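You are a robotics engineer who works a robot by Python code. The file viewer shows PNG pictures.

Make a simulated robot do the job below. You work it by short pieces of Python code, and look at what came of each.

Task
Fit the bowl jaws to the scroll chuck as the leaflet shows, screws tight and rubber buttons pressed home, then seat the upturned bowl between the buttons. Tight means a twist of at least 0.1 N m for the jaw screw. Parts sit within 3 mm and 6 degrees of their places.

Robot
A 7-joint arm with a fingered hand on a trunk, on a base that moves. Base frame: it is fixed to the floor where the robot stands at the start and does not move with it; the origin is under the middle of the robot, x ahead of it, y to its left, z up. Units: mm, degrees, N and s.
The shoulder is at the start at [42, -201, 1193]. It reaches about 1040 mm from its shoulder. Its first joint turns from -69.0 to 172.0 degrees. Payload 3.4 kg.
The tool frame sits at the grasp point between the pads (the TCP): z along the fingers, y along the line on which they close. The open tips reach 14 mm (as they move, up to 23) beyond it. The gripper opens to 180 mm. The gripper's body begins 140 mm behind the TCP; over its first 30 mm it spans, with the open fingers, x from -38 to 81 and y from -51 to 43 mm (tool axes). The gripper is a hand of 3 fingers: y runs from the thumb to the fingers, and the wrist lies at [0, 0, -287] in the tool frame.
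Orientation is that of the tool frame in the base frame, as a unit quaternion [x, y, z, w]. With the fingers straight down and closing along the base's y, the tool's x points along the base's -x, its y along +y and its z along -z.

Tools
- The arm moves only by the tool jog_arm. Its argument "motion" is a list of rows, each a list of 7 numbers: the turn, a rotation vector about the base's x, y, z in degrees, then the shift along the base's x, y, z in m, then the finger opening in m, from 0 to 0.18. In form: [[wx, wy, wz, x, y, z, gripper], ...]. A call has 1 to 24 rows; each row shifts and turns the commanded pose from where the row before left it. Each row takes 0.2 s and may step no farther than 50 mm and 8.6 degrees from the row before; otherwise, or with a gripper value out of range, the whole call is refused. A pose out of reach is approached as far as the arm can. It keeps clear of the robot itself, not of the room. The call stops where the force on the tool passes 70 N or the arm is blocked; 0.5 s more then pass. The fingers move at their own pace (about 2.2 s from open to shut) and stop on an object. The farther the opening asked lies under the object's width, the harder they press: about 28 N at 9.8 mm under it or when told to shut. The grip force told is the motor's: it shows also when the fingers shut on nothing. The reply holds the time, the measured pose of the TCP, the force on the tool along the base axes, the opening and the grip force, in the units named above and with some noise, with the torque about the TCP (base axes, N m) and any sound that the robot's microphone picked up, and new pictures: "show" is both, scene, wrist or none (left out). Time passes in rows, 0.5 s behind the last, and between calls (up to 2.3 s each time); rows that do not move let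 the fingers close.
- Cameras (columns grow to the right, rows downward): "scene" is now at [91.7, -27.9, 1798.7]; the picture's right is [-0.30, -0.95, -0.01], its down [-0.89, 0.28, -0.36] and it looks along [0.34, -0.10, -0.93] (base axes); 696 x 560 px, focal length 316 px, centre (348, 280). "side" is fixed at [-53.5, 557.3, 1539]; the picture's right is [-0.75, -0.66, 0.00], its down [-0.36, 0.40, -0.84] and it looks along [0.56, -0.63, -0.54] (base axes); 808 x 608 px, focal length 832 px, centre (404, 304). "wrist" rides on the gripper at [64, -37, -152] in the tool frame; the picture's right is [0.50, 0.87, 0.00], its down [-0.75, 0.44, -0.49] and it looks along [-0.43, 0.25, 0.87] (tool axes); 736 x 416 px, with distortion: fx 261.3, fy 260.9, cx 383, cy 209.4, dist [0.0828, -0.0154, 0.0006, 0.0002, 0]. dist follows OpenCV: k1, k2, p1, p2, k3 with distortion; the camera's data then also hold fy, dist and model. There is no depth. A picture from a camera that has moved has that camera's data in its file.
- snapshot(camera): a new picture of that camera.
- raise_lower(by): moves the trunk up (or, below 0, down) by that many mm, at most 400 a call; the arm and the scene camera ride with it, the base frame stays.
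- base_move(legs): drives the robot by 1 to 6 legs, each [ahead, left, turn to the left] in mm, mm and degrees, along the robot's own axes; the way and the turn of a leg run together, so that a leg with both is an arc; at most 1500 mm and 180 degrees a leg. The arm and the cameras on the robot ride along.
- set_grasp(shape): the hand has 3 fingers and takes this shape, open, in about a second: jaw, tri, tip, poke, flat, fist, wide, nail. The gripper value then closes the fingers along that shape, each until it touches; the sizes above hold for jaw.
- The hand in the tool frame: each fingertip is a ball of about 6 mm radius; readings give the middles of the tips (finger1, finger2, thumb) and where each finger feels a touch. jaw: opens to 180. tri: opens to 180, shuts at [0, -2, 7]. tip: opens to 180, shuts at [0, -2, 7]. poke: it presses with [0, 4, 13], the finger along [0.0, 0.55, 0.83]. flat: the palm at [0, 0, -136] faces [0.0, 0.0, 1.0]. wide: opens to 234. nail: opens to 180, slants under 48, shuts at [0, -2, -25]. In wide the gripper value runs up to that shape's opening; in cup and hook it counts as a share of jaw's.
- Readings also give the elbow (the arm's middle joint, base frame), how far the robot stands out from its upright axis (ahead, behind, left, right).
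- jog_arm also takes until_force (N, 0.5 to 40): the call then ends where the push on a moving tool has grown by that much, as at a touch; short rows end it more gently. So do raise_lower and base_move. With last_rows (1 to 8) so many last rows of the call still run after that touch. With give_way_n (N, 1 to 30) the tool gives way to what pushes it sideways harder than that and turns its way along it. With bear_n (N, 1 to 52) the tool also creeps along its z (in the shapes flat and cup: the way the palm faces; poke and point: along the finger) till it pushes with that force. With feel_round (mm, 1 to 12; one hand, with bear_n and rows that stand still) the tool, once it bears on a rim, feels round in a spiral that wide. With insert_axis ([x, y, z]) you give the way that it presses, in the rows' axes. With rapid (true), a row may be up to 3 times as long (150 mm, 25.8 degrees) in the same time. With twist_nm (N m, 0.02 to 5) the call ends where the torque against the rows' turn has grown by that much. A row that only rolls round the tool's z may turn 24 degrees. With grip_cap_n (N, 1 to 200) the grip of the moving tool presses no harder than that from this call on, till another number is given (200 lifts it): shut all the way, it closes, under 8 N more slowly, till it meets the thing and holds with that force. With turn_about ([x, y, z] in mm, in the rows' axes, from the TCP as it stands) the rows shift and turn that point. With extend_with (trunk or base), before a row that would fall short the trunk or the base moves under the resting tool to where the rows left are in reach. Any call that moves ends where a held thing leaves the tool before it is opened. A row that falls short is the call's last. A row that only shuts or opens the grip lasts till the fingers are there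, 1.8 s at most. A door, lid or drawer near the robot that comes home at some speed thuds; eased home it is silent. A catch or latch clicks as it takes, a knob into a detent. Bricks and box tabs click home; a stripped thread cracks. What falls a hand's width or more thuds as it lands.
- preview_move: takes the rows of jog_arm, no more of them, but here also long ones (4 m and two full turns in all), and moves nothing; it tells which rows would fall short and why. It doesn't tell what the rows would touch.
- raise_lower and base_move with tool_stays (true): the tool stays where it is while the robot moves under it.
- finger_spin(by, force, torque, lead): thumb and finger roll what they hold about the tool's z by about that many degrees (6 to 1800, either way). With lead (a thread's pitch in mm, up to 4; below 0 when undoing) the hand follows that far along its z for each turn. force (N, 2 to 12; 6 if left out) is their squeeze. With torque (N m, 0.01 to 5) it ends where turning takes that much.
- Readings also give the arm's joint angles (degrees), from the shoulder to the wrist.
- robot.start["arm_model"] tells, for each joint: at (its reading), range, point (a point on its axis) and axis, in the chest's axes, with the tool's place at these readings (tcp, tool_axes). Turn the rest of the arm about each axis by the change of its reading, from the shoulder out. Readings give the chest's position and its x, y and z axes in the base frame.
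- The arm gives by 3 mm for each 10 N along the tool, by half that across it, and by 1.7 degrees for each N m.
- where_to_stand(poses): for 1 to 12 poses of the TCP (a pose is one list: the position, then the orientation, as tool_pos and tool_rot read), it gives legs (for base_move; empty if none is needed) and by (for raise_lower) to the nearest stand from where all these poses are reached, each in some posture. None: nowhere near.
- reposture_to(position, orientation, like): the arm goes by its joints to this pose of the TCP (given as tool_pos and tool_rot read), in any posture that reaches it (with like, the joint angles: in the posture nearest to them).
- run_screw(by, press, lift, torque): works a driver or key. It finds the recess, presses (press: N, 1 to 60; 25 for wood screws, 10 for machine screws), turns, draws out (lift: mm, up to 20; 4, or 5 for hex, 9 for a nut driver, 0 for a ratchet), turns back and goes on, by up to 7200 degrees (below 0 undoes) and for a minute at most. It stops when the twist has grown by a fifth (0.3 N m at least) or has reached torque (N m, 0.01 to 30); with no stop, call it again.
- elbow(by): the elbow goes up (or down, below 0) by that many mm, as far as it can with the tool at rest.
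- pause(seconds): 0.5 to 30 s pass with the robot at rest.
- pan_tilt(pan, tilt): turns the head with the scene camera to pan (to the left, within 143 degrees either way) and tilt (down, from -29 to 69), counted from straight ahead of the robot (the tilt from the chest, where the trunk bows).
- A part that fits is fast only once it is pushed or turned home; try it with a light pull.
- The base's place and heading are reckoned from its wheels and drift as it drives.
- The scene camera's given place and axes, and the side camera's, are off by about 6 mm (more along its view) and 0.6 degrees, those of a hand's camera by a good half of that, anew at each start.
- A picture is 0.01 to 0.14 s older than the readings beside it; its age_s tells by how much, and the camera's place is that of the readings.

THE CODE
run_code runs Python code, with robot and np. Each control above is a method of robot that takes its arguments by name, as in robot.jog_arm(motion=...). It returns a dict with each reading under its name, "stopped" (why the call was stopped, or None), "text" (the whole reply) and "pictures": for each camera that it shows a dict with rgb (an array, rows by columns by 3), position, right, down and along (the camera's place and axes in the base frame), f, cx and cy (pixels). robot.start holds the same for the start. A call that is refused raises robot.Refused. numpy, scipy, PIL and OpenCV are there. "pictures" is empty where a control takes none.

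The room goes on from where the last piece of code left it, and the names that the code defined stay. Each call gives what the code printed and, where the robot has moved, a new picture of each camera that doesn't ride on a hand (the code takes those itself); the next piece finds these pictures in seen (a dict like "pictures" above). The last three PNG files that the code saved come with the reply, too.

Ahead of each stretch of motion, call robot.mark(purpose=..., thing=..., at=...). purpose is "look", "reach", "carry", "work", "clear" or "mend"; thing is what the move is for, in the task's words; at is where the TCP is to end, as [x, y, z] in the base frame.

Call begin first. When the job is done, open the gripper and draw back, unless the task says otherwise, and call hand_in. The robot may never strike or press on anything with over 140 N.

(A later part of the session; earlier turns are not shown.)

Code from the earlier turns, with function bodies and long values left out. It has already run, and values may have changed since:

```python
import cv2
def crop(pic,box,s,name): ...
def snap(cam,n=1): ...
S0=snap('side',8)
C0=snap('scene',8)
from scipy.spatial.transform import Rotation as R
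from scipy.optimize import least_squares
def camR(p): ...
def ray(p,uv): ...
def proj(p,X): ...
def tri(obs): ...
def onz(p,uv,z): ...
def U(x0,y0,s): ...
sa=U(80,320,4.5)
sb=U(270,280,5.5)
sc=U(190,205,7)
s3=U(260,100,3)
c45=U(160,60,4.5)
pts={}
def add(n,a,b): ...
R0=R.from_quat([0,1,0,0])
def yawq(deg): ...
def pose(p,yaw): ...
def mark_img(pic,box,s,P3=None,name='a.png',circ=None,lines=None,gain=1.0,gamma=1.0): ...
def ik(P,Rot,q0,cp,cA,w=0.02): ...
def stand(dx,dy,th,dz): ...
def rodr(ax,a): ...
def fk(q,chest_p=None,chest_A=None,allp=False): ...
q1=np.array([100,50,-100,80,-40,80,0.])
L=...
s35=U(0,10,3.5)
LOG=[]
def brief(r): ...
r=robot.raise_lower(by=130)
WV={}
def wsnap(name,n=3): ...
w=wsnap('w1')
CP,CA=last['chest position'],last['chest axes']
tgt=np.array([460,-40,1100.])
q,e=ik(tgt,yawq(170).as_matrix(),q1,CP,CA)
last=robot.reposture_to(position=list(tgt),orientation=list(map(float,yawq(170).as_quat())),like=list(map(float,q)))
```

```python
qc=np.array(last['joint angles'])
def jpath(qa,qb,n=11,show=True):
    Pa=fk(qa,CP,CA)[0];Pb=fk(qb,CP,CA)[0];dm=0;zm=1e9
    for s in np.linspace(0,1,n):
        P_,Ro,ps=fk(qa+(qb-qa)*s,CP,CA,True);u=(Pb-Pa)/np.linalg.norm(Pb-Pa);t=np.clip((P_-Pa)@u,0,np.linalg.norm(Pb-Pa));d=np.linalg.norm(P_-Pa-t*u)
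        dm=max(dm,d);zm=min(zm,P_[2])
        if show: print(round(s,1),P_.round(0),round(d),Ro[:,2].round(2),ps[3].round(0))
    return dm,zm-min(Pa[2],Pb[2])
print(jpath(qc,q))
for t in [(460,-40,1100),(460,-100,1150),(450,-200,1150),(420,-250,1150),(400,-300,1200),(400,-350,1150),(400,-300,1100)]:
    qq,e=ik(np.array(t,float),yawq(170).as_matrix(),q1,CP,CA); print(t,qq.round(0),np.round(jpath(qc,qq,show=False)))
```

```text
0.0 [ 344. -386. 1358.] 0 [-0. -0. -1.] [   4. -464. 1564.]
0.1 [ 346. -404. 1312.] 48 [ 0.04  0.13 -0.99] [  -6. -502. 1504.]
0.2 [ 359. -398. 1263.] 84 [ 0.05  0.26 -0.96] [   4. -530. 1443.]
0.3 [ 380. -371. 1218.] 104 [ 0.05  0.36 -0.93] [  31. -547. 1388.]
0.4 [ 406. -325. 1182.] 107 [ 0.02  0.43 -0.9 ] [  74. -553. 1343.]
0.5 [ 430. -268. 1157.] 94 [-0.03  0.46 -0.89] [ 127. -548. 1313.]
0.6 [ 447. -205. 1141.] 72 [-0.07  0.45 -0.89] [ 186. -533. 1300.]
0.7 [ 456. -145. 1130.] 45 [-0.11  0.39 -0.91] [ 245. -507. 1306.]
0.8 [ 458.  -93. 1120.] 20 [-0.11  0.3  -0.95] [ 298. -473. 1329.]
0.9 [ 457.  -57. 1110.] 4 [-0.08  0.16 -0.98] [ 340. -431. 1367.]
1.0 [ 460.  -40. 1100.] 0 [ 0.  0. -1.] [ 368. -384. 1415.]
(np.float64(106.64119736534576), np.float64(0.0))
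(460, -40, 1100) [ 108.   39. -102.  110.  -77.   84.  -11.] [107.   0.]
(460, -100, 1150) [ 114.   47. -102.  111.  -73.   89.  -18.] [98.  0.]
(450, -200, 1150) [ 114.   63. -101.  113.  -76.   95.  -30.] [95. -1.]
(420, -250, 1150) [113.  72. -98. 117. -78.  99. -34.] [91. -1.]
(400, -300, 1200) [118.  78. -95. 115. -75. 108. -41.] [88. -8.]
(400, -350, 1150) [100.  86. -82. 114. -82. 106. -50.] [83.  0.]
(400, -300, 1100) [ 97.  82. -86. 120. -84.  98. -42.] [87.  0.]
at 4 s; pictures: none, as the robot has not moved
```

```python
cur=np.array(last['tool_pos'])
for t,y in [((460,-40,1100),170),((460,-40,1100),80),((400,-20,905),173),((580,-24,1000),260),((640,182,1000),83)]:
    d=(np.array(t)-cur)/1000
    r=robot.preview_move(motion=[[0,0,y/2,*map(float,d/2),0.18]]*2); print(t,y,r['text']); 
print({k:v for k,v in r.items() if k not in('text','pictures')})
```

```text
(460, -40, 1100) 170 every row is in reach
fingertips at the last pose, as now bent (base frame): [[532.0, -99.0, 1096.0], [369.0, -70.0, 1096.0], [475.0, 57.0, 1096.0]]
(460, -40, 1100) 80 every row is in reach
fingertips at the last pose, as now bent (base frame): [[397.0, -111.0, 1096.0], [426.0, 53.0, 1096.0], [553.0, -54.0, 1096.0]]
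(400, -20, 905) 173 would fall short: row 2 (row 2: joint 1, 2 at its end (1 is at the shoulder); short by 62.0 mm and 18.0 degrees; another posture of the arm reaches the last pose; with extend_with the robot looks for a place from which the rows are in reach)
fingertips at the last pose, as now bent (base frame): [[475.0, -75.0, 901.0], [310.0, -55.0, 901.0], [410.0, 78.0, 901.0]]
(580, -24, 1000) 260 would fall short: row 2 (row 2: joint 1, 2 at its end (1 is at the shoulder); short by 60.0 mm and 27.0 degrees; another posture of the arm reaches the last pose; with extend_with the robot looks for a place from which the rows are in reach)
fingertips at the last pose, as now bent (base frame): [[640.0, 52.0, 996.0], [611.0, -111.0, 996.0], [484.0, -5.0, 996.0]]
(640, 182, 1000) 83 would fall short: row 2 (row 2: joint 1, 2 at its end (1 is at the shoulder); short by 274.0 mm and 31.0 degrees; another posture of the arm reaches the last pose; with extend_with the robot looks for a place from which the rows are in reach)
fingertips at the last pose, as now bent (base frame): [[581.0, 108.0, 996.0], [601.0, 273.0, 996.0], [734.0, 173.0, 996.0]]
{'stopped': None, 'would fall short': 'row 2 (row 2: joint 1, 2 at its end (1 is at the shoulder); short by 274.0 mm and 31.0 degrees; another posture of the arm reaches the last pose; with extend_with the robot looks for a place from which the rows are in reach)', 'fingertips at the last pose, as now bent (base frame)': [[581.0, 108.0, 996.0], [601.0, 273.0, 996.0], [734.0, 173.0, 996.0]]}
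at 4 s; pictures: scene, side
```

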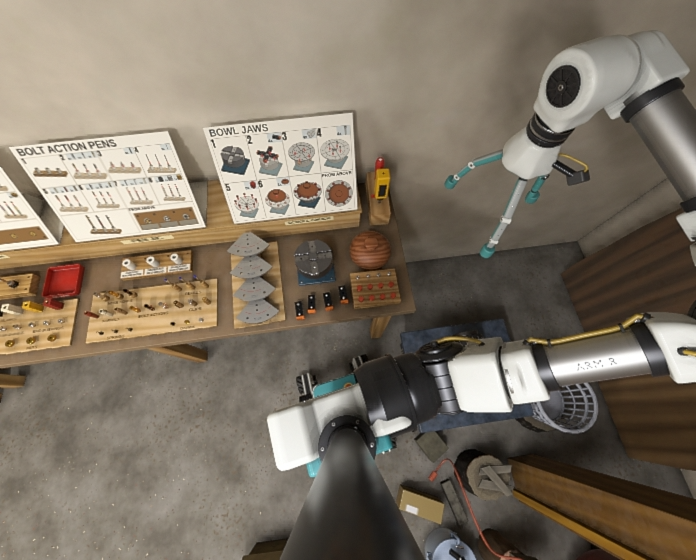

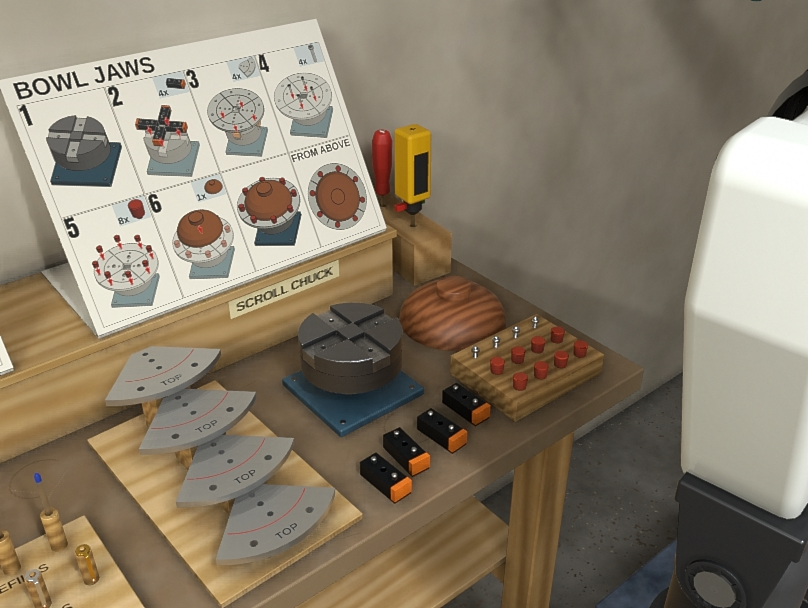

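```python
done=False
for t,y in [((470,-40,1150),170),((470,-60,1150),120),((460,-120,1180),120),((450,-200,1200),90),((420,-270,1230),60),((400,-330,1280),30)]:
    qq,e=ik(np.array(t,float),yawq(y).as_matrix(),q1,CP,CA)
    try:
        robot.mark(purpose='reach',thing='jaw carrier',at=list(t))
        last=robot.reposture_to(position=list(map(float,t)),orientation=list(map(float,yawq(y).as_quat())),like=list(map(float,qq.round(1)))); print(t,y,last['text']); done=True; break
    except robot.Refused as ex: print(t,y,qq.round(0),ex)
if done:
    w=wsnap('w2'); crop(w,(0,0,736,416),2,'a.png')
```

```text
(470, -40, 1150) 170 [ 114.   38. -103.  107.  -72.   87.  -14.] it found no way there; nothing moved
(470, -60, 1150) 120 [ 114.   41. -103.  108.  -72.   88.   35.] it found no way there; nothing moved
(460, -120, 1180) 120 clock: 9.1
tool_pos: [459.3, -120.2, 1180.3]
tool_rot: [0.866, -0.501, 0.001, -0.002]
contact_force: [0.8, -0.3, 0.1]
wrist_torque: [-0.02, -0.03, 0.0]
opening: 179.9
finger_force: 0.0
shape: jaw
fingertips: [[82.1, 48.5, 6.6], [-83.0, 48.0, 7.0], [0.7, -95.7, 7.5]]
joint angles: [115.9, 49.8, -99.4, 110.8, -71.4, 93.7, 30.4]
elbow: [310.8, -442.2, 1436.9]
trunk travel left (down, up): [-430.0, 112.0]
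robot x, y, heading: [39.4, 33.9, -0.1]
stands out: [525.0, 287.0, 267.0, 555.0]
chest position: [47.1, 29.9, 1323.2]
chest axes: [[0.9999, 0.0003, -0.0104], [-0.0003, 1.0, 0.0041], [0.0104, -0.0041, 0.9999]]
head pan, tilt: [-17.4, 68.8]
at 9 s; pictures: scene, side, a.png
```

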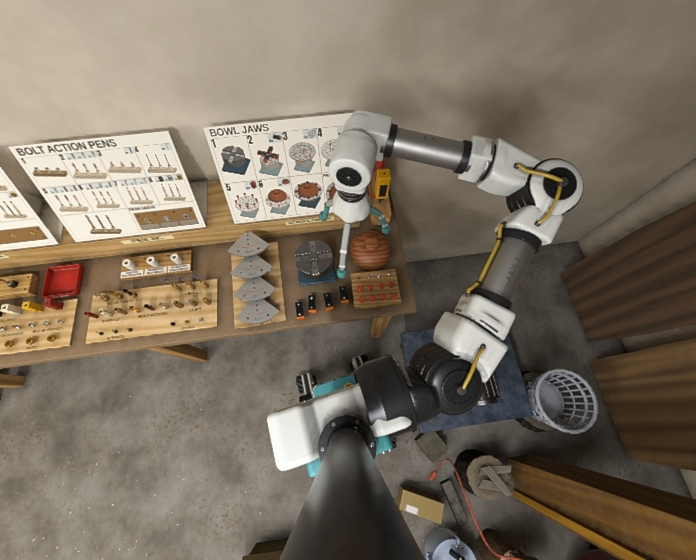

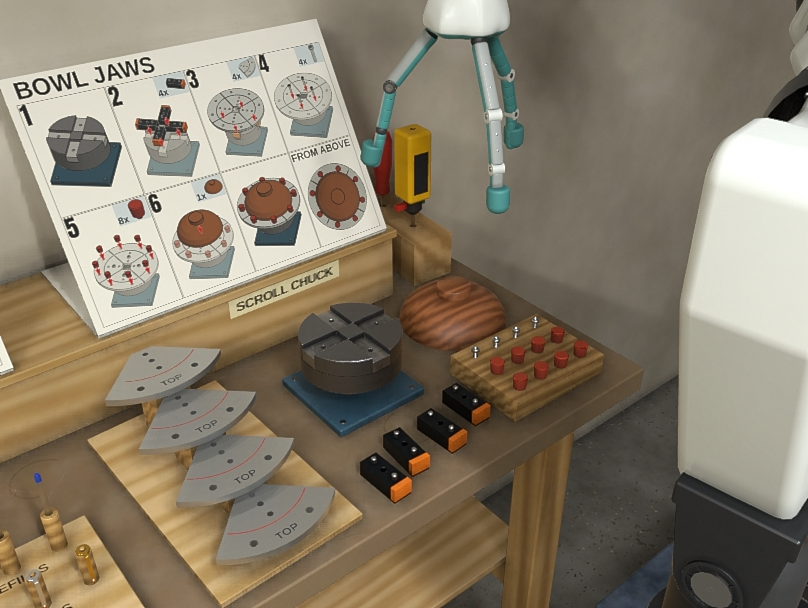

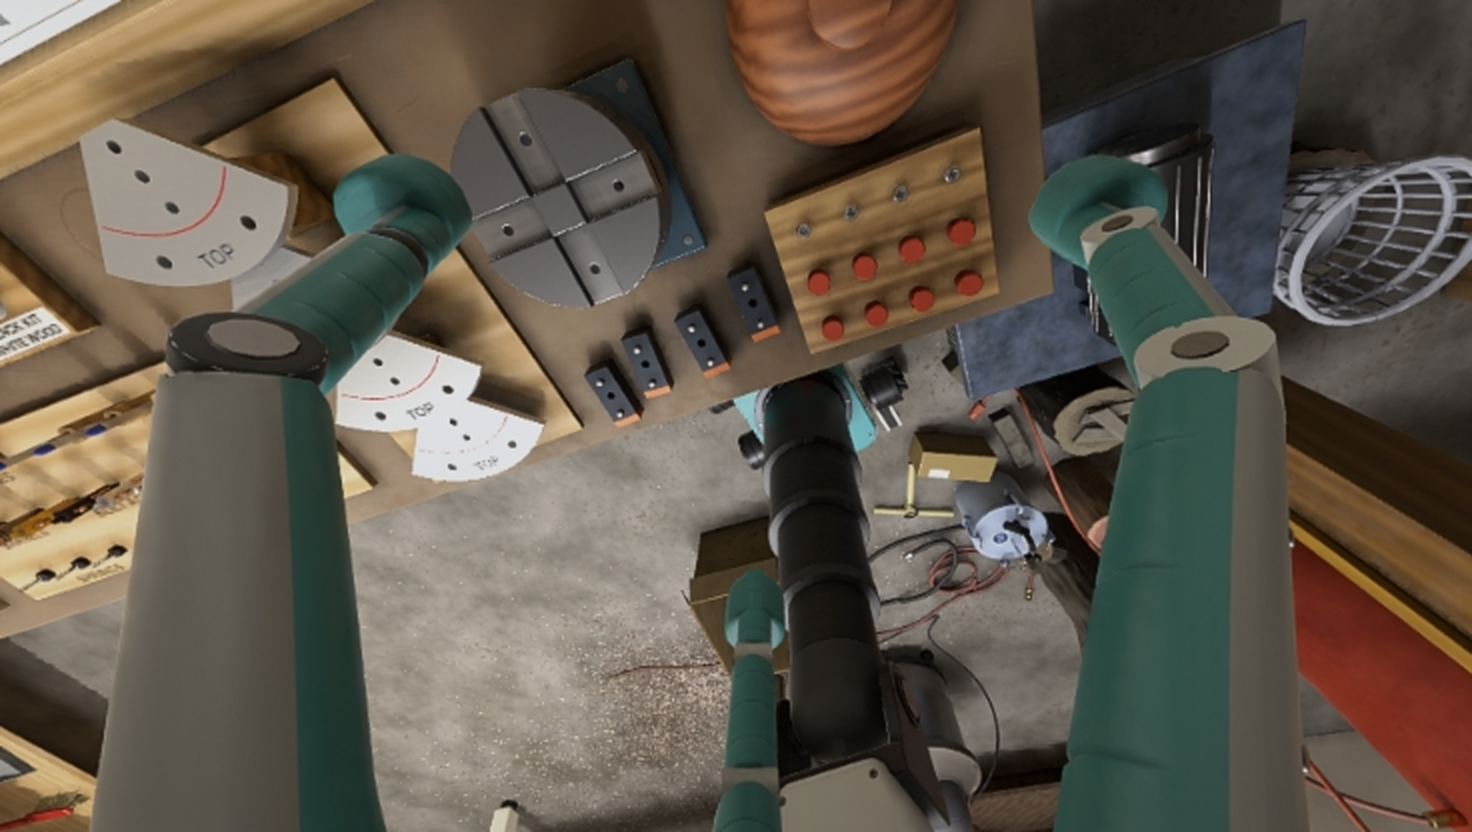

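```python
def curR(): return R.from_quat(last['tool_rot'])
def curP(): return np.array(last['tool_pos'],float)
GR=[180.]
YAW=[120.]   # unwrapped yaw of the hand
def curyaw():
    y=(curR()*R0.inv()).as_euler('xyz',degrees=True)[2]
    return y+360*round((YAW[0]-y)/360)
def rows_path(way,yaw,g,tilt=None,step=40,astep=8,n=None,ease=True,gend=1.0,ystart=0.0,yend=1.0,fixrot=True):
    """smooth path through waypoints, turning about z and changing the opening on the way"""
    W=np.array([curP()]+[np.array(w,float) for w in way])
    seg=np.linalg.norm(np.diff(W,axis=0),axis=1); cum=np.r_[0,np.cumsum(seg)]; Ltot=cum[-1]
    y0=curyaw(); dy=(yaw-y0) if yaw is not None else 0
    Rt=(tilt if tilt is not None else R.identity())*yawq(y0+dy)
    resid=(Rt*(R.from_euler('z',dy,degrees=True)*curR()).inv()).as_rotvec(degrees=True) if (fixrot and yaw is not None) else np.zeros(3)
    def build(n):
        t=np.arange(n+1)/n
        if ease and n>3:
            v=np.minimum(1,np.minimum(np.arange(n)+1,n-np.arange(n))/2.5); t=np.r_[0,np.cumsum(v)]/v.sum()
        Pp=np.stack([np.interp(t*Ltot,cum,W[:,k]) for k in range(3)],1) if Ltot>0 else np.tile(W[0],(n+1,1))
        ty=np.clip((t-ystart)/(yend-ystart),0,1)
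        Rs=[R.from_rotvec(resid*s,degrees=True)*R.from_euler('z',dy*s,degrees=True) for s in ty]
        out=[]
        for i in range(n):
            w=(Rs[i+1]*Rs[i].inv()).as_rotvec(degrees=True); d=Pp[i+1]-Pp[i]
            gi=g if gend==0 else GR[0]+(g-GR[0])*min(1,(i+1)/n/gend)
            out.append([*map(float,w),*map(float,d/1000),float(gi)/1000])
        return out
    if n: return build(n)
    n=1
    while True:
        o=np.array(build(n))
        if np.linalg.norm(o[:,3:6],axis=1).max()*1000<=step and np.linalg.norm(o[:,:3],axis=1).max()<=astep: return o.tolist()
        n+=1
def jog(rows,quiet=False,**kw):
    global last
    for i in range(0,len(rows),24):
        part=rows[i:i+24]; y0=curyaw()
        last=robot.jog_arm(motion=part,**kw); GR[0]=part[-1][6]*1000
        YAW[0]=y0+(sum(r[2] for r in part) if not last['stopped'] else 0); LOG.append({k:v for k,v in last.items() if k!='pictures'})
        if last['stopped']: break
    if not quiet: brief(last)
    return last
def go(way,yaw,g,kw={},**k):
    if np.ndim(way)==1: way=[way]
    return jog(rows_path(way,yaw,g,**k),**kw)
robot.mark(purpose='reach',thing='jaw carrier',at=[400,-20,905])
go([440,-30,1050],170,90)
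w=wsnap('w3'); crop(w,(0,0,736,416),2,'a.png')
```

```text
tool_pos: [440.7, -30.4, 1049.2] | contact_force: [-0.3, 0.1, -0.6] | wrist_torque: [0.02, -0.01, -0.01] | opening: 86.1 | finger_force: 0.0 | fingertips: [[41.8, 25.6, 7.3], [-43.0, 23.4, 6.6], [-0.2, -50.2, 6.5]] | joint angles: [101.9, 37.5, -101.2, 114.3, -83.4, 82.6, -4.6] | rpy [  0.12  -0.1  170.02]
   >> joints allow a turn about the tool's z of: [180.0, -160.0]
at 11 s; pictures: scene, side, a.png
```

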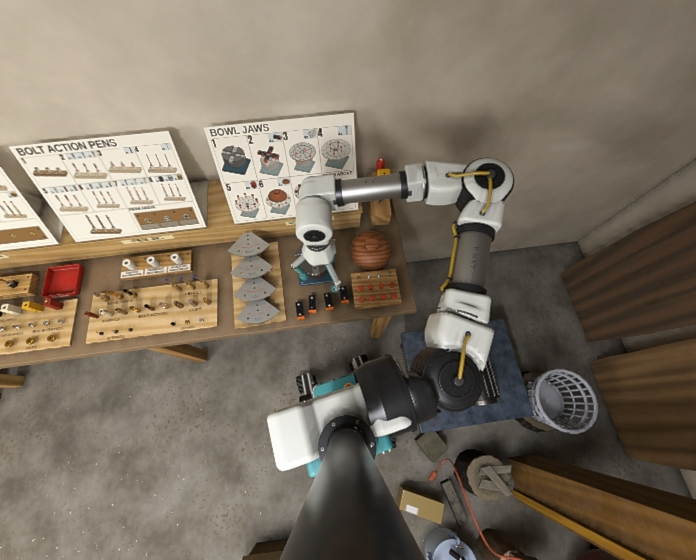

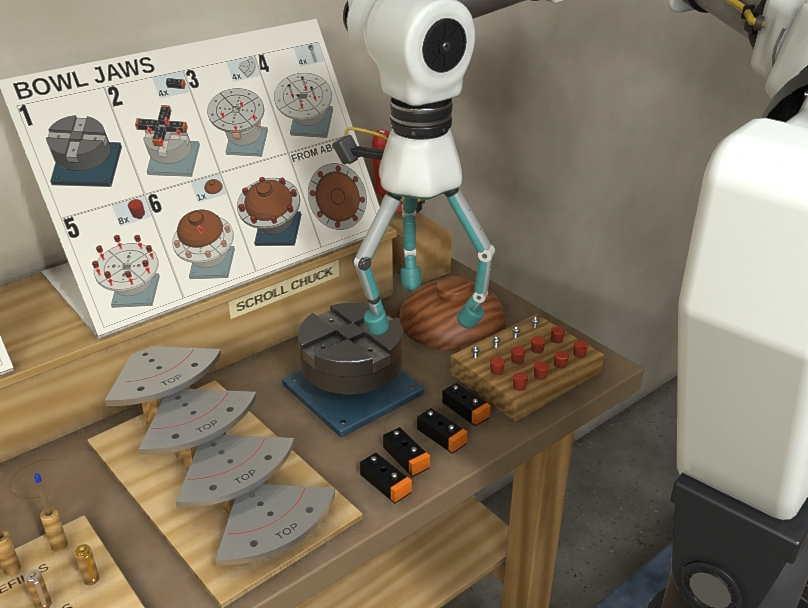

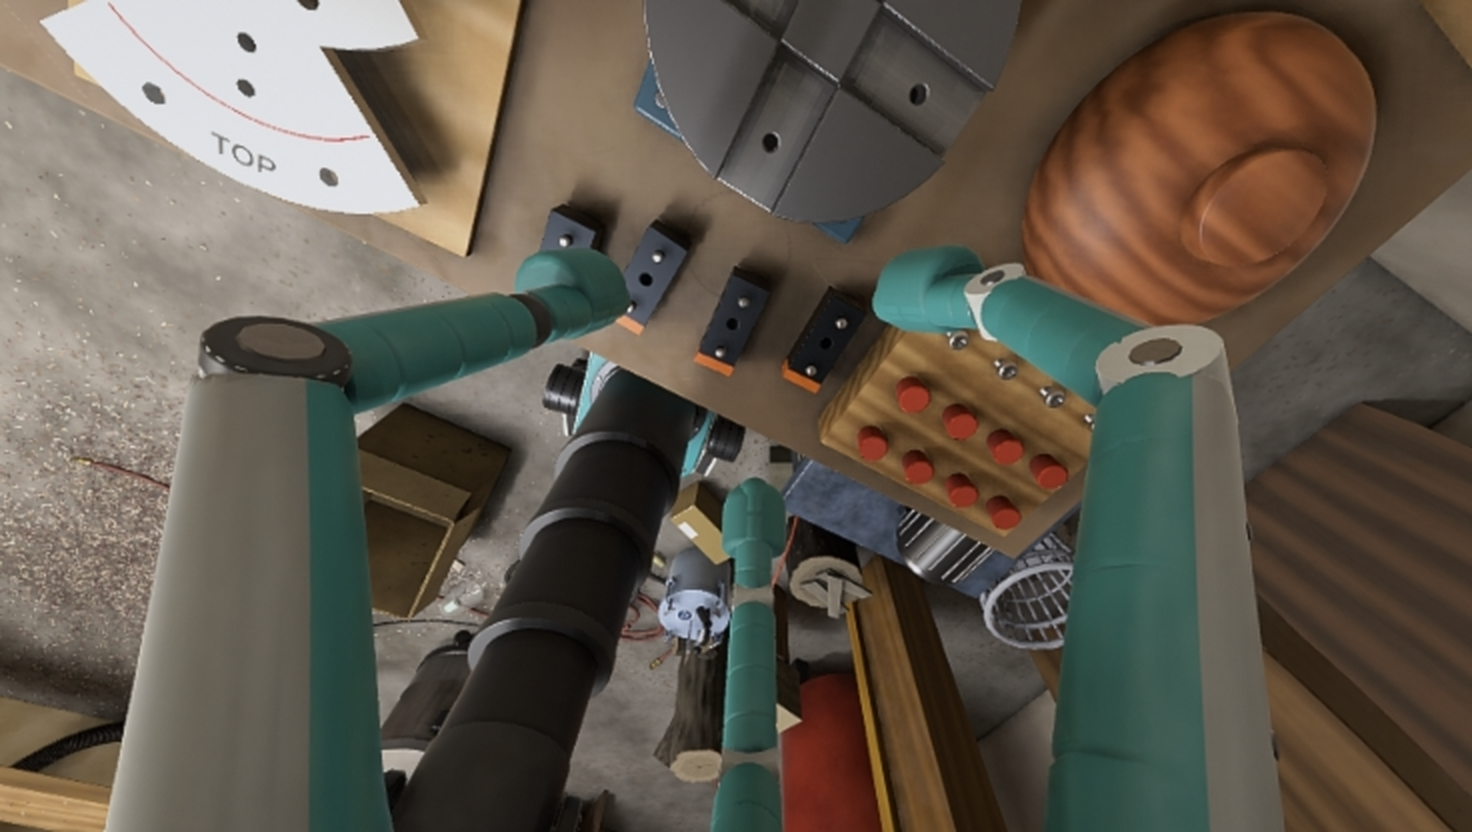

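```python
allX=[v['X'] for v in pts.values()]
mark_img(WV['w2'],(30,20,370,250),4.5,allX,'a.png')
mark_img(WV['w3'],(260,0,560,280),4.5,allX,'b.png',gamma=0.7)
mark_img(WV['w2'],(270,0,520,230),5.5,allX,'c.png',gamma=0.7)
for k,w in WV.items():
    Rt=R.from_quat(w['tool_rot']); print(k,Rt.inv().apply(w['position']-w['tool_pos']),(camR(w)@Rt.as_matrix()).ravel().round(3))
```

```text
w1 [  63.51  -37.29 -152.62] [ 0.5   0.86 -0.   -0.75  0.43 -0.49 -0.43  0.25  0.87]
w2 [  64.91  -38.19 -151.15] [ 0.5   0.86 -0.   -0.75  0.43 -0.49 -0.43  0.25  0.87]
w3 [  64.55  -37.48 -153.2 ] [ 0.5   0.87  0.   -0.75  0.44 -0.49 -0.43  0.24  0.87]
at 11 s; pictures: a.png, b.png, c.png
```

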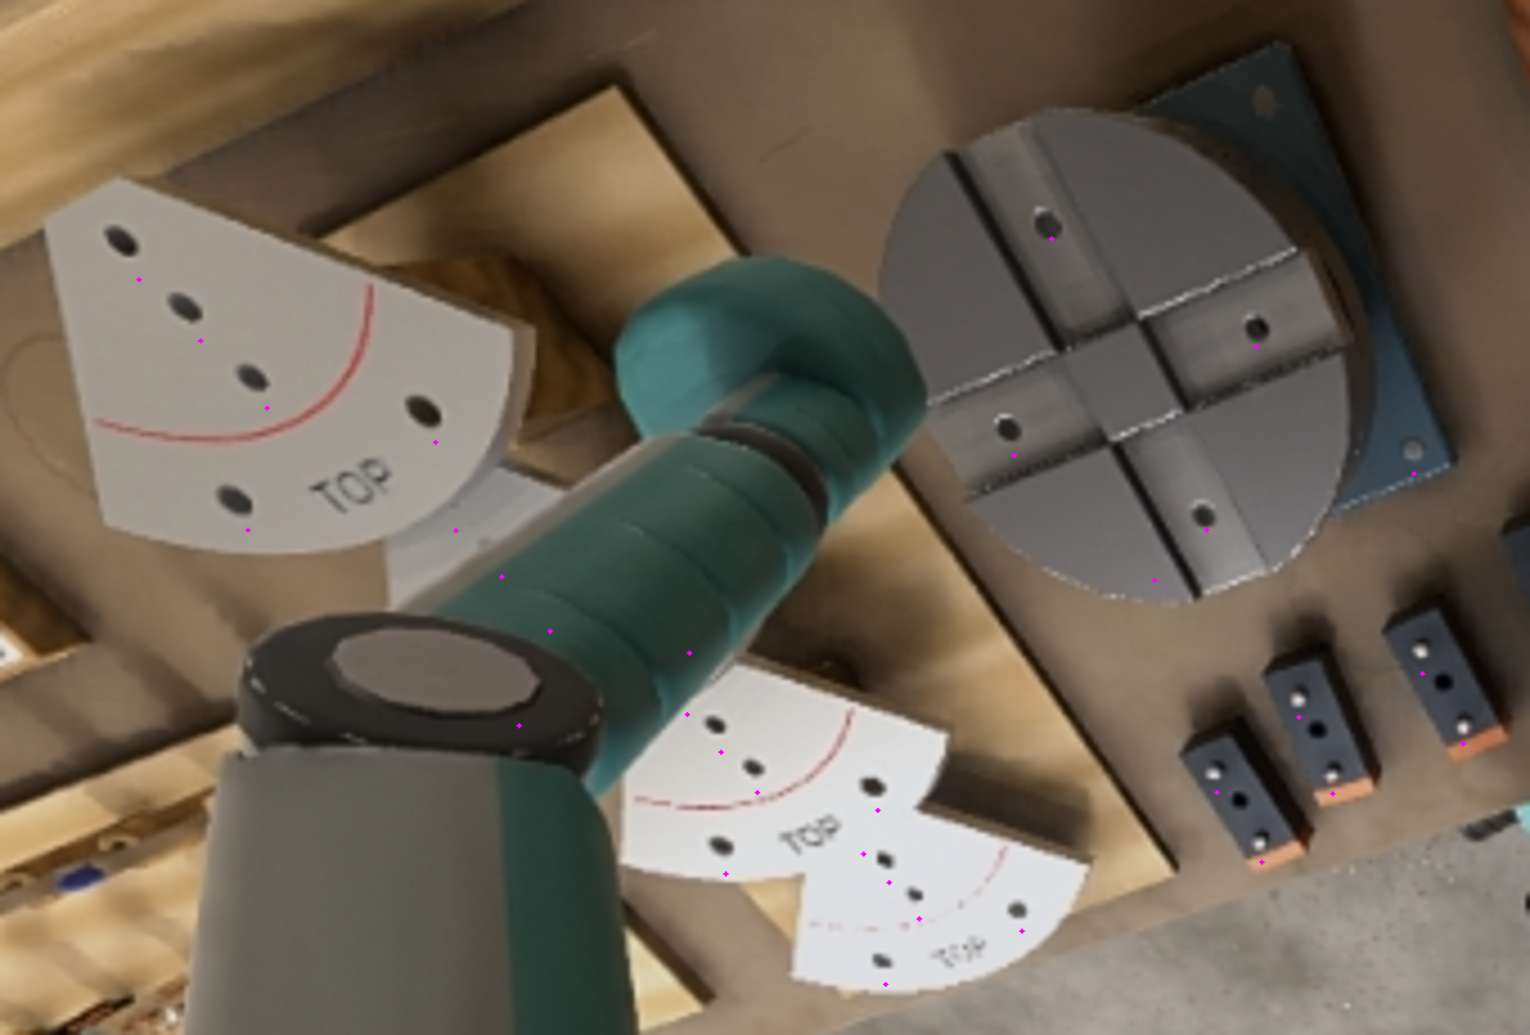

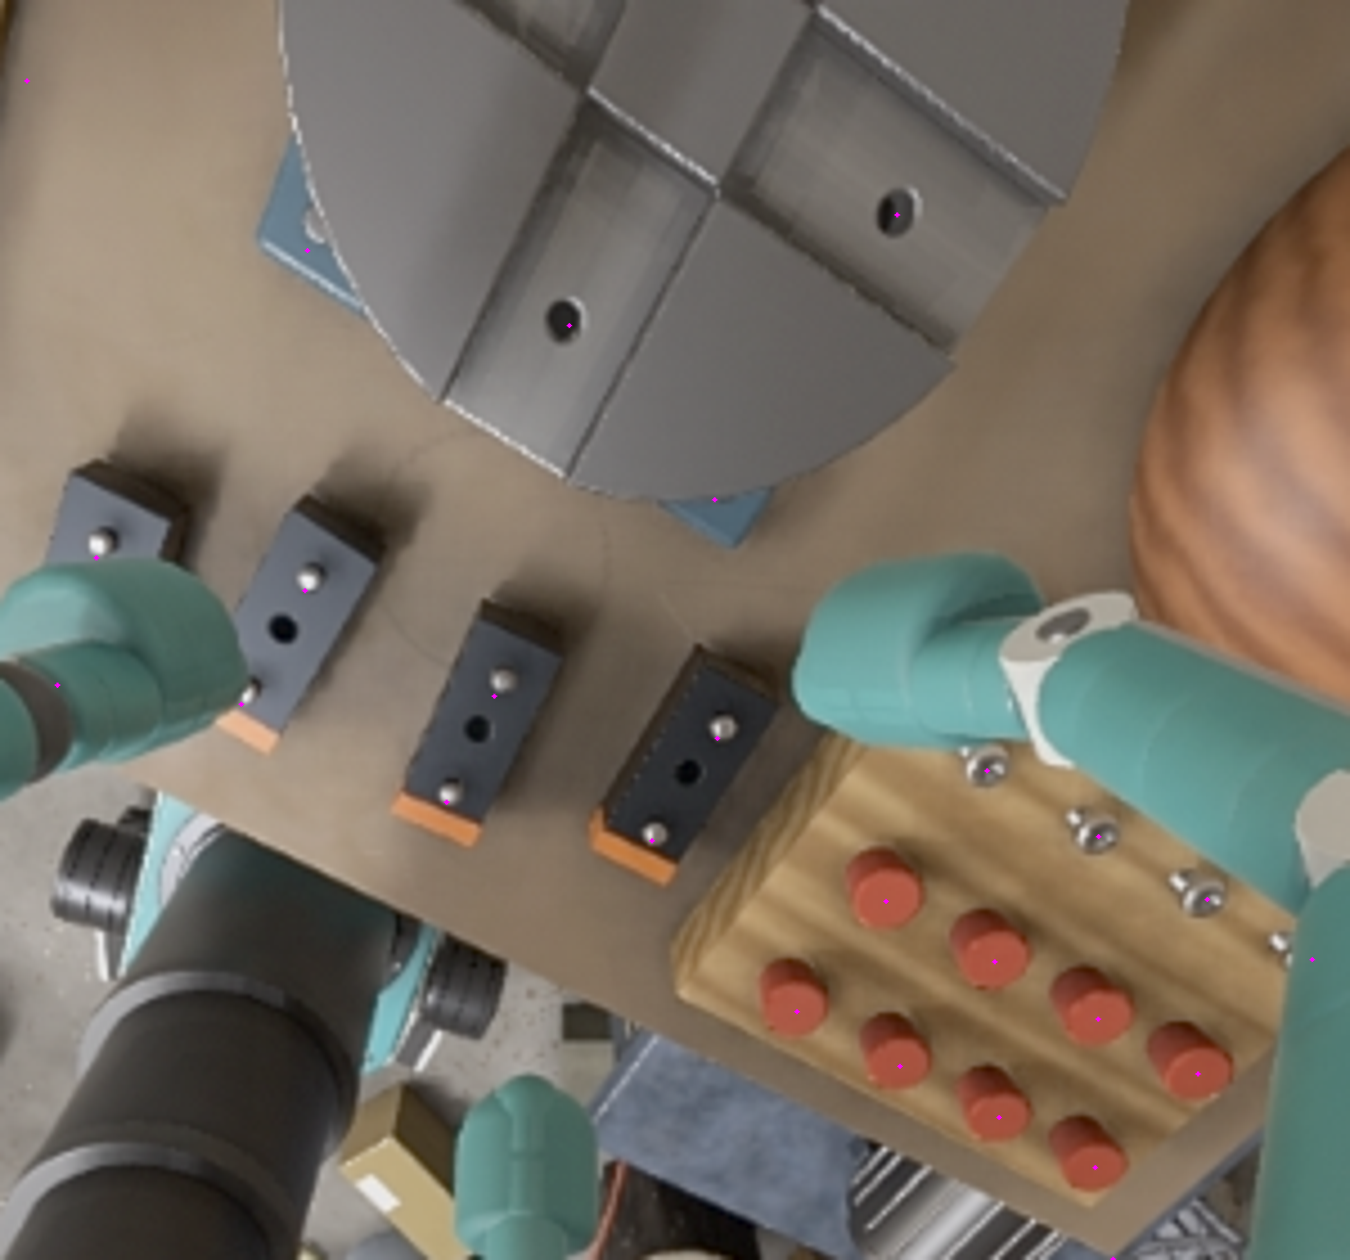

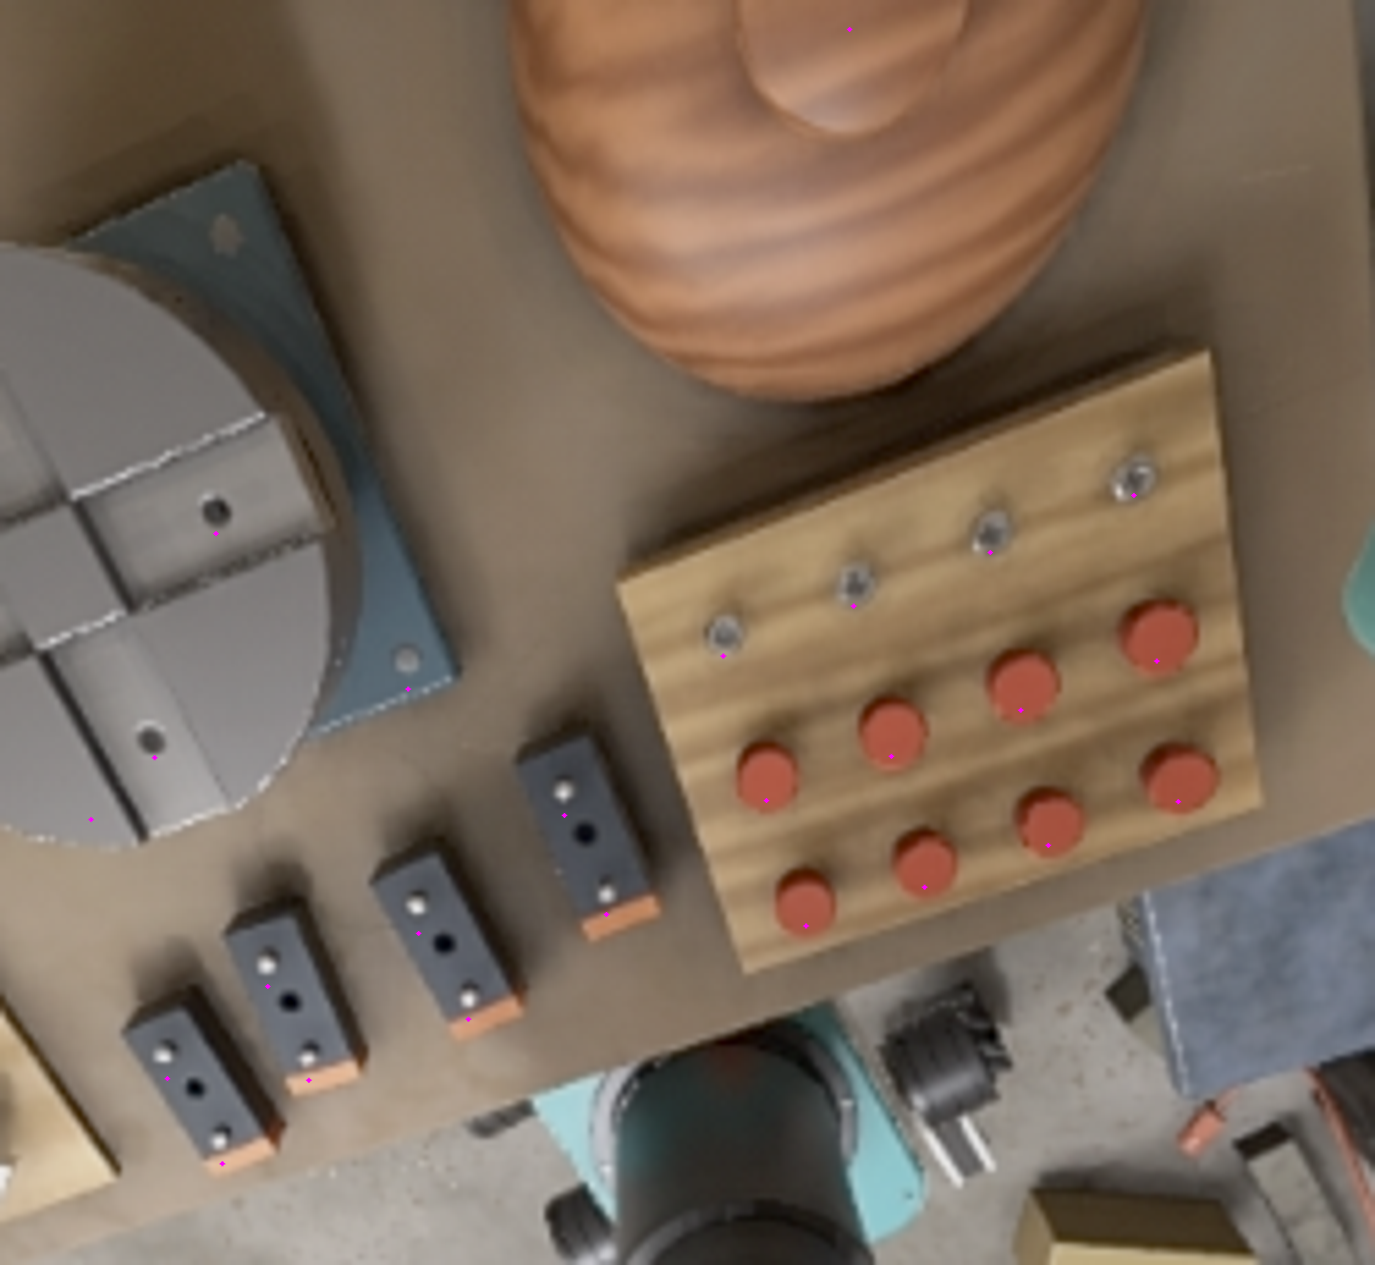

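```python
from scipy import ndimage as ndi
def blob(pic,uv,rad=5,dark=True,up=8,frac=0.5):
    g=pic['rgb'].astype(np.float32).mean(2); x0=int(round(uv[0]))-rad-2;y0=int(round(uv[1]))-rad-2;n=2*rad+4
    if x0<0 or y0<0: return uv
    pa=cv2.resize(g[y0:y0+n,x0:x0+n],None,fx=up,fy=up,interpolation=cv2.INTER_CUBIC)
    if not dark: pa=-pa
    yy,xx=np.mgrid[:pa.shape[0],:pa.shape[1]]; X=x0+(xx+.5)/up;Y=y0+(yy+.5)/up; d=np.hypot(X-uv[0],Y-uv[1])
    bg=np.median(pa[(d>rad-1)&(d<rad+1)]); mn=np.percentile(pa[d<2],20)
    lab,_=ndi.label((pa<mn+(bg-mn)*frac)&(d<rad+1)); k=lab.flat[np.argmin(np.where(d<2,pa,1e9))]; m=ndi.binary_fill_holes(lab==k)
    return (float(X[m].mean()),float(Y[m].mean()))
OBS=[] # (view, point, uv, sigma)
VIEWS={'side':S0,'scene':C0}
def V(n): return VIEWS[n] if n in VIEWS else WV[n]
def ob(view,f,d,sig=0.4,ref=None):
    for n,xy in d.items():
        uv=f(*xy) if f else xy
        if ref:
            u2=blob(V(view),uv,ref)
            if np.hypot(u2[0]-uv[0],u2[1]-uv[1])<1: uv=u2
        OBS.append((view,n,np.array(uv),sig))
for n,v in pts.items():
    if n in('tabcorner','D0'): continue
    hole=n[0] in 'ABCD'
    ob('side',None,{n:v['side']},0.25 if hole else 0.5,6 if hole else None); ob('scene',None,{n:v['scene']},0.4)
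ob('side',sb,dict(c1h=(623,1042),c2h=(740,901),c3h=(935,789),c4h=(1069,642)),0.3)
f=U(30,20,4.5)
ob('w2',f,dict(A0=(121,241),A1=(184,307),A2=(252,377),A3=(234,500),A4=(423,411),C1=(715,724),C2=(753,767),C3=(721,845),C4=(873,786),D1=(884,859),D2=(915,894),D3=(882,961),D4=(1017,910)),0.25,6)
ob('w2',f,dict(hF=(1047,223),hR=(1256,327),hN=(1204,515),hL=(1008,427),bR=(1413,450)),0.3)
f=U(270,0,5.5)
ob('w2',f,dict(c1h=(195,1087),c2h=(290,1001),c3h=(444,943),c4h=(585,833)),0.25,4)
ob('w2',f,dict(c1i=(163,1053),c1o=(220,1139),c2i=(266,963),c2o=(308,1056),c3i=(416,904),c3o=(468,998),c4i=(563,790),c4o=(606,893),s1=(724,635),s2=(856,584),s3=(992,535),s4=(1134,479),u1=(767,779),u2=(893,735),u3=(1024,686),u4=(1161,635),u5=(805,906),u6=(925,865),u7=(1051,824),u8=(1182,779)),0.4)
f=U(260,0,4.5)
ob('w3',f,dict(c2h=(283,628),c3h=(478,729),c4h=(688,772)),0.25,5)
ob('w3',f,dict(hN=(565,319),hR=(898,211),c1i=(101,543),c2i=(310,578),c3i=(503,680),c3o=(450,793),c4i=(722,727),c4o=(655,833),s1=(987,767),s2=(1097,833),s3=(1204,896),u1=(886,896),u2=(993,957),u3=(1097,1014),u4=(1196,1069),u5=(796,1004),u6=(899,1059),u7=(997,1112),u8=(1094,1162)),0.4)
ob('w3',U(0,0,2),dict(D1=(247,42),D2=(246,88),D3=(153,93),D4=(329,177)),0.3,9)
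def adj(p,e):
    M=camR(p); q=dict(p); q['position']=np.array(p['position'])+M.T@e[:3]
    M2=R.from_rotvec(e[3:6],degrees=True).as_matrix()@M; q['right'],q['down'],q['along']=M2; return q
CAL={'side':np.zeros(6),'scene':np.zeros(6),'mount':np.zeros(6)}; XS={n:v['X'] for n,v in pts.items()}
def BA(vs=(0.25,0.05),verbose=True,extra=None):
    names=sorted({o[1] for o in OBS}); names=[n for n in names if sum(o[1]==n for o in OBS)>1]
    views=sorted({o[0] for o in OBS if o[0] not in VIEWS})
    for n in names:
        if n not in XS: XS[n]=tri([(V(o[0]),o[2]) for o in OBS if o[1]==n])[0]
    idx={n:i for i,n in enumerate(names)}
    G={v:[o for o in OBS if o[0]==v and o[1] in idx] for v in list(VIEWS)+views}
    GI={v:(np.array([idx[o[1]] for o in g]),np.array([o[2] for o in g]),np.array([o[3] for o in g])) for v,g in G.items() if g}
    nv=len(views)
    x0=np.r_[CAL['side'],CAL['scene'],CAL['mount'],np.zeros(6*nv),np.array([XS[n] for n in names]).ravel()]
    def res(x,det=False):
        X=x[18+6*nv:].reshape(-1,3);out=[];D={}
        for v,(ii,uv,sg) in GI.items():
            if v=='side':c=adj(V(v),x[:6])
            elif v=='scene':c=adj(V(v),x[6:12])
            else: k=views.index(v); c=adj(V(v),x[12:18]+x[18+6*k:24+6*k])
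            e=proj(c,X[ii])-uv;D[v]=e;out.append((e/sg[:,None]).ravel())
        out+= [x[:6]/[8,8,10,.7,.7,.7],x[6:12]/[8,8,10,.7,.7,.7],x[12:18]/[3,3,4,.35,.35,.35],(x[18:18+6*nv].reshape(-1,6)/([vs[0]]*3+[vs[1]]*3)).ravel()]
        if extra: out.append(extra(x[12:18],{n:X[idx[n]] for n in names}))
        return D if det else np.concatenate(out)
    s=least_squares(res,x0,loss='soft_l1',f_scale=2,x_scale='jac'); x=s.x
    CAL['side'],CAL['scene'],CAL['mount']=x[:6],x[6:12],x[12:18]
    for n in names: XS[n]=x[18+6*nv:].reshape(-1,3)[idx[n]]
    for k,v in enumerate(views): WV[v]['dv']=x[18+6*k:24+6*k]
    cov=np.linalg.inv(s.jac.T@s.jac); sd=np.sqrt(np.diag(cov))
    if verbose:
        for k in CAL: print(k,CAL[k])
        print('mount sd',sd[12:18],' point sd',sd[18+6*nv:].reshape(-1,3).mean(0))
        for v,e in res(x,True).items():
            m=np.linalg.norm(e,axis=1); print(v,'rms',m.mean().round(2),[(G[v][i][1],e[i].round(1).tolist()) for i in np.where(m>0.9)[0]],WV[v]['dv'] if v in WV else '')
    return names
def cw(p): return adj(p,CAL['mount'])
def cs(p): return adj(p,CAL['side'])
for n in BA(): print(n,XS[n])
```

```text
side [ 0.22 -8.43  0.75  0.32 -0.08 -0.1 ]
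scene [ 0.72  1.49  8.66 -0.06 -0.25 -0.  ]
mount [ 2.42  2.11  2.28  0.27 -0.21  0.04]
mount sd [1.53 2.16 3.08 0.13 0.22 0.24]  point sd [1.55 1.44 3.97]
side rms 0.12 [] 
scene rms 0.2 [] 
w2 rms 0.12 [] [-0.01  0.06 -0.04  0.01  0.02 -0.03]
w3 rms 0.14 [] [ 0.02 -0.04  0.05 -0.01 -0.03  0.03]
A0 [680.05 171.5  978.16]
A1 [664.29 173.52 978.23]
A2 [646.64 175.83 978.3 ]
A3 [629.87 211.05 978.25]
A4 [621.3  146.36 978.18]
B0 [608.62 181.35 959.17]
B1 [593.46 183.06 958.47]
B2 [575.5  185.45 958.64]
B3 [558.74 220.81 958.77]
B4 [550.39 155.76 958.37]
C0 [537.58 190.75 939.76]
C1 [522.52 192.42 938.89]
C2 [504.86 194.85 938.77]
C3 [488.04 230.11 938.74]
C4 [479.35 165.29 938.74]
D1 [451.74 201.91 918.97]
D2 [433.97 204.27 918.96]
D3 [417.21 239.6  918.9 ]
D4 [408.51 174.92 918.88]
bL [493.94  42.02 898.71]
bR [477.75 -62.19 896.82]
c1h [400.81  73.76 905.17]
c1i [416.53  72.05 909.09]
c1o [382.62  76.11 909.49]
c2h [410.4   28.01 904.99]
c2i [425.96  24.39 909.19]
c2o [393.11  32.53 909.44]
c3h [402.44 -25.53 904.49]
c3i [418.59 -27.18 909.24]
c3o [384.93 -23.87 909.75]
c4h [410.67 -82.2  905.01]
c4i [426.32 -84.36 909.23]
c4o [393.05 -79.5  909.81]
edhole [ 684.81 -304.54  954.34]
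edtop [ 685.37 -304.06 1109.52]
hF [578.75 -26.83 969.62]
hL [546.28  19.25 969.06]
hN [500.33 -13.15 969.7 ]
hR [532.88 -58.91 969.6 ]
knob [ 542.6  -225.96  944.05]
rdtop [ 764.46 -324.56 1079.45]
s1 [ 443.7  -145.62  925.13]
s2 [ 437.24 -181.15  924.43]
s3 [ 430.7  -216.22  924.89]
s4 [ 424.1  -251.39  925.15]
u1 [ 404.57 -138.36  928.44]
u2 [ 398.08 -173.42  928.86]
u3 [ 391.88 -208.85  928.63]
u4 [ 385.34 -244.36  928.06]
u5 [ 366.11 -131.42  928.75]
u6 [ 359.74 -166.39  928.91]
u7 [ 352.81 -201.49  928.56]
u8 [ 346.42 -236.95  928.27]
at 11 s; pictures: none, as the robot has not moved
```

```python
SC=cs(S0); w2=cw(WV['w2']); w3=cw(WV['w3'])
f3=U(260,0,4.5); f2=U(30,20,4.5); f2c=U(270,0,5.5)
def cframe(k):
    h=XS[f'c{k}h']; u=XS[f'c{k}o']-XS[f'c{k}i']; u[2]=0; u/=np.linalg.norm(u); return h,u,np.array([-u[1],u[0],0])
for k in (1,2,3,4):
    h,u,v=cframe(k); print(k,h,np.degrees(np.arctan2(u[1],u[0]))%360,(XS[f'c{k}o']-h)@u,(XS[f'c{k}i']-h)@u)
h,u,v=cframe(3)
for n,xy in [('iL',(481,618)),('iR',(562,658)),('oL',(400,791)),('oR',(483,832))]:
    X=onz(w3,f3(*xy),905); print(n,((X-h)@u).round(1),((X-h)@v).round(1))
for n,xy in [('iL',(810,755)),('iR',(886,706)),('oL',(1000,893)),('oR',(1084,835)),('capiL',(982,880))]:
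    X=onz(SC,sb(*xy),905); print(n,((X-h)@u).round(1),((X-h)@v).round(1))
def vert(pic,top,bot,z):
    X=onz(pic,top,z);o,d=ray(pic,bot);t=((X-o)[:2]@d[:2])/(d[:2]@d[:2]);return (o+t*d)[2]
print('table z',vert(SC,sb(810,755),sb(810,820),905),vert(SC,sb(1000,893),sb(1002,953),905),vert(SC,sb(497,1001),sb(497,1068),905))
CC=np.mean([XS[n] for n in('hF','hR','hN','hL')],0); print(CC, np.degrees(np.arctan2(*(XS['hF']-XS['hN'])[1::-1])),np.degrees(np.arctan2(*(XS['hL']-XS['hR'])[1::-1])))
TH=-10.0
def tochuck(X): return R.from_euler('z',-TH,degrees=True).apply(np.array(X)-CC)
for n,a,b,c in [('sqNL',(432,323),(1108,442),(588,92)),('sqNR',(520,289),(1181,411),(719,192)),('sqFR',(455,235),(1138,318),(815,8)),('N left rim',(565,432),(1197,598),(443,401)),('N right rim',(662,386),(1268,571),(568,477)),('R far rim',(626,163),(1298,249),(1063,200))]:
    X,e=tri([(SC,sb(*a)),(w2,f2(*b)),(w3,f3(*c))]); print(n,tochuck(X),e)
def box_lines(h,u,v,a0,a1,wd,z0,z1):
    c=[h*[1,1,0]+u*a+v*b for a,b in[(a0,-wd/2),(a1,-wd/2),(a1,wd/2),(a0,wd/2),(a0,-wd/2)]]
    return [[p+[0,0,z] for p in c] for z in(z0,z1)]+[[p+[0,0,z0],p+[0,0,z1]] for p in c[:4]]
Ls=sum([box_lines(*cframe(k),-26,29,22,888,905) for k in(1,2,3,4)],[])
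mark_img(SC,(350,375,500,510),8,None,'a.png',lines=Ls,gamma=0.6); mark_img(w3,(265,95,445,205),8,None,'b.png',lines=Ls,gamma=0.7)
```

```text
1 [400.81  73.76 905.17] 173.15727043984094 18.341968310502764 -15.809072321925555
2 [410.4   28.01 904.99] 166.0967907088469 17.86721411475818 -15.972872645133048
3 [402.44 -25.53 904.49] 174.3841434888688 17.595004860627668 -16.22701119874379
4 [410.67 -82.2  905.01] 171.6895751695012 17.832565765589116 -15.789714645486363
iL -26.9 -10.9
iR -26.7 11.7
oL 25.0 -11.8
oR 26.3 13.3
iL -25.6 -12.3
iR -26.0 10.7
oL 31.9 -13.7
oR 31.6 11.7
capiL 26.7 -13.6
table z 886.7504529438755 888.4951331236141 886.7149468949528
[539.56 -19.91 969.49] -9.895270630944507 80.27135760258523
sqNL [-12.66  11.95   6.61] [0.7, 0.4, 0.3]
sqNR [-12.45 -11.77   5.28] [0.7, 1.1, 0.5]
sqFR [ 12.34 -12.32   5.65] [0.5, 0.2, 0.4]
N left rim [-60.86  12.07   5.4 ] [0.3, 0.2, 0.2]
N right rim [-60.61 -12.85   5.76] [1.0, 0.6, 0.4]
R far rim [ 13.01 -60.61   4.53] [0.4, 0.3, 0.2]
at 11 s; pictures: a.png, b.png
```

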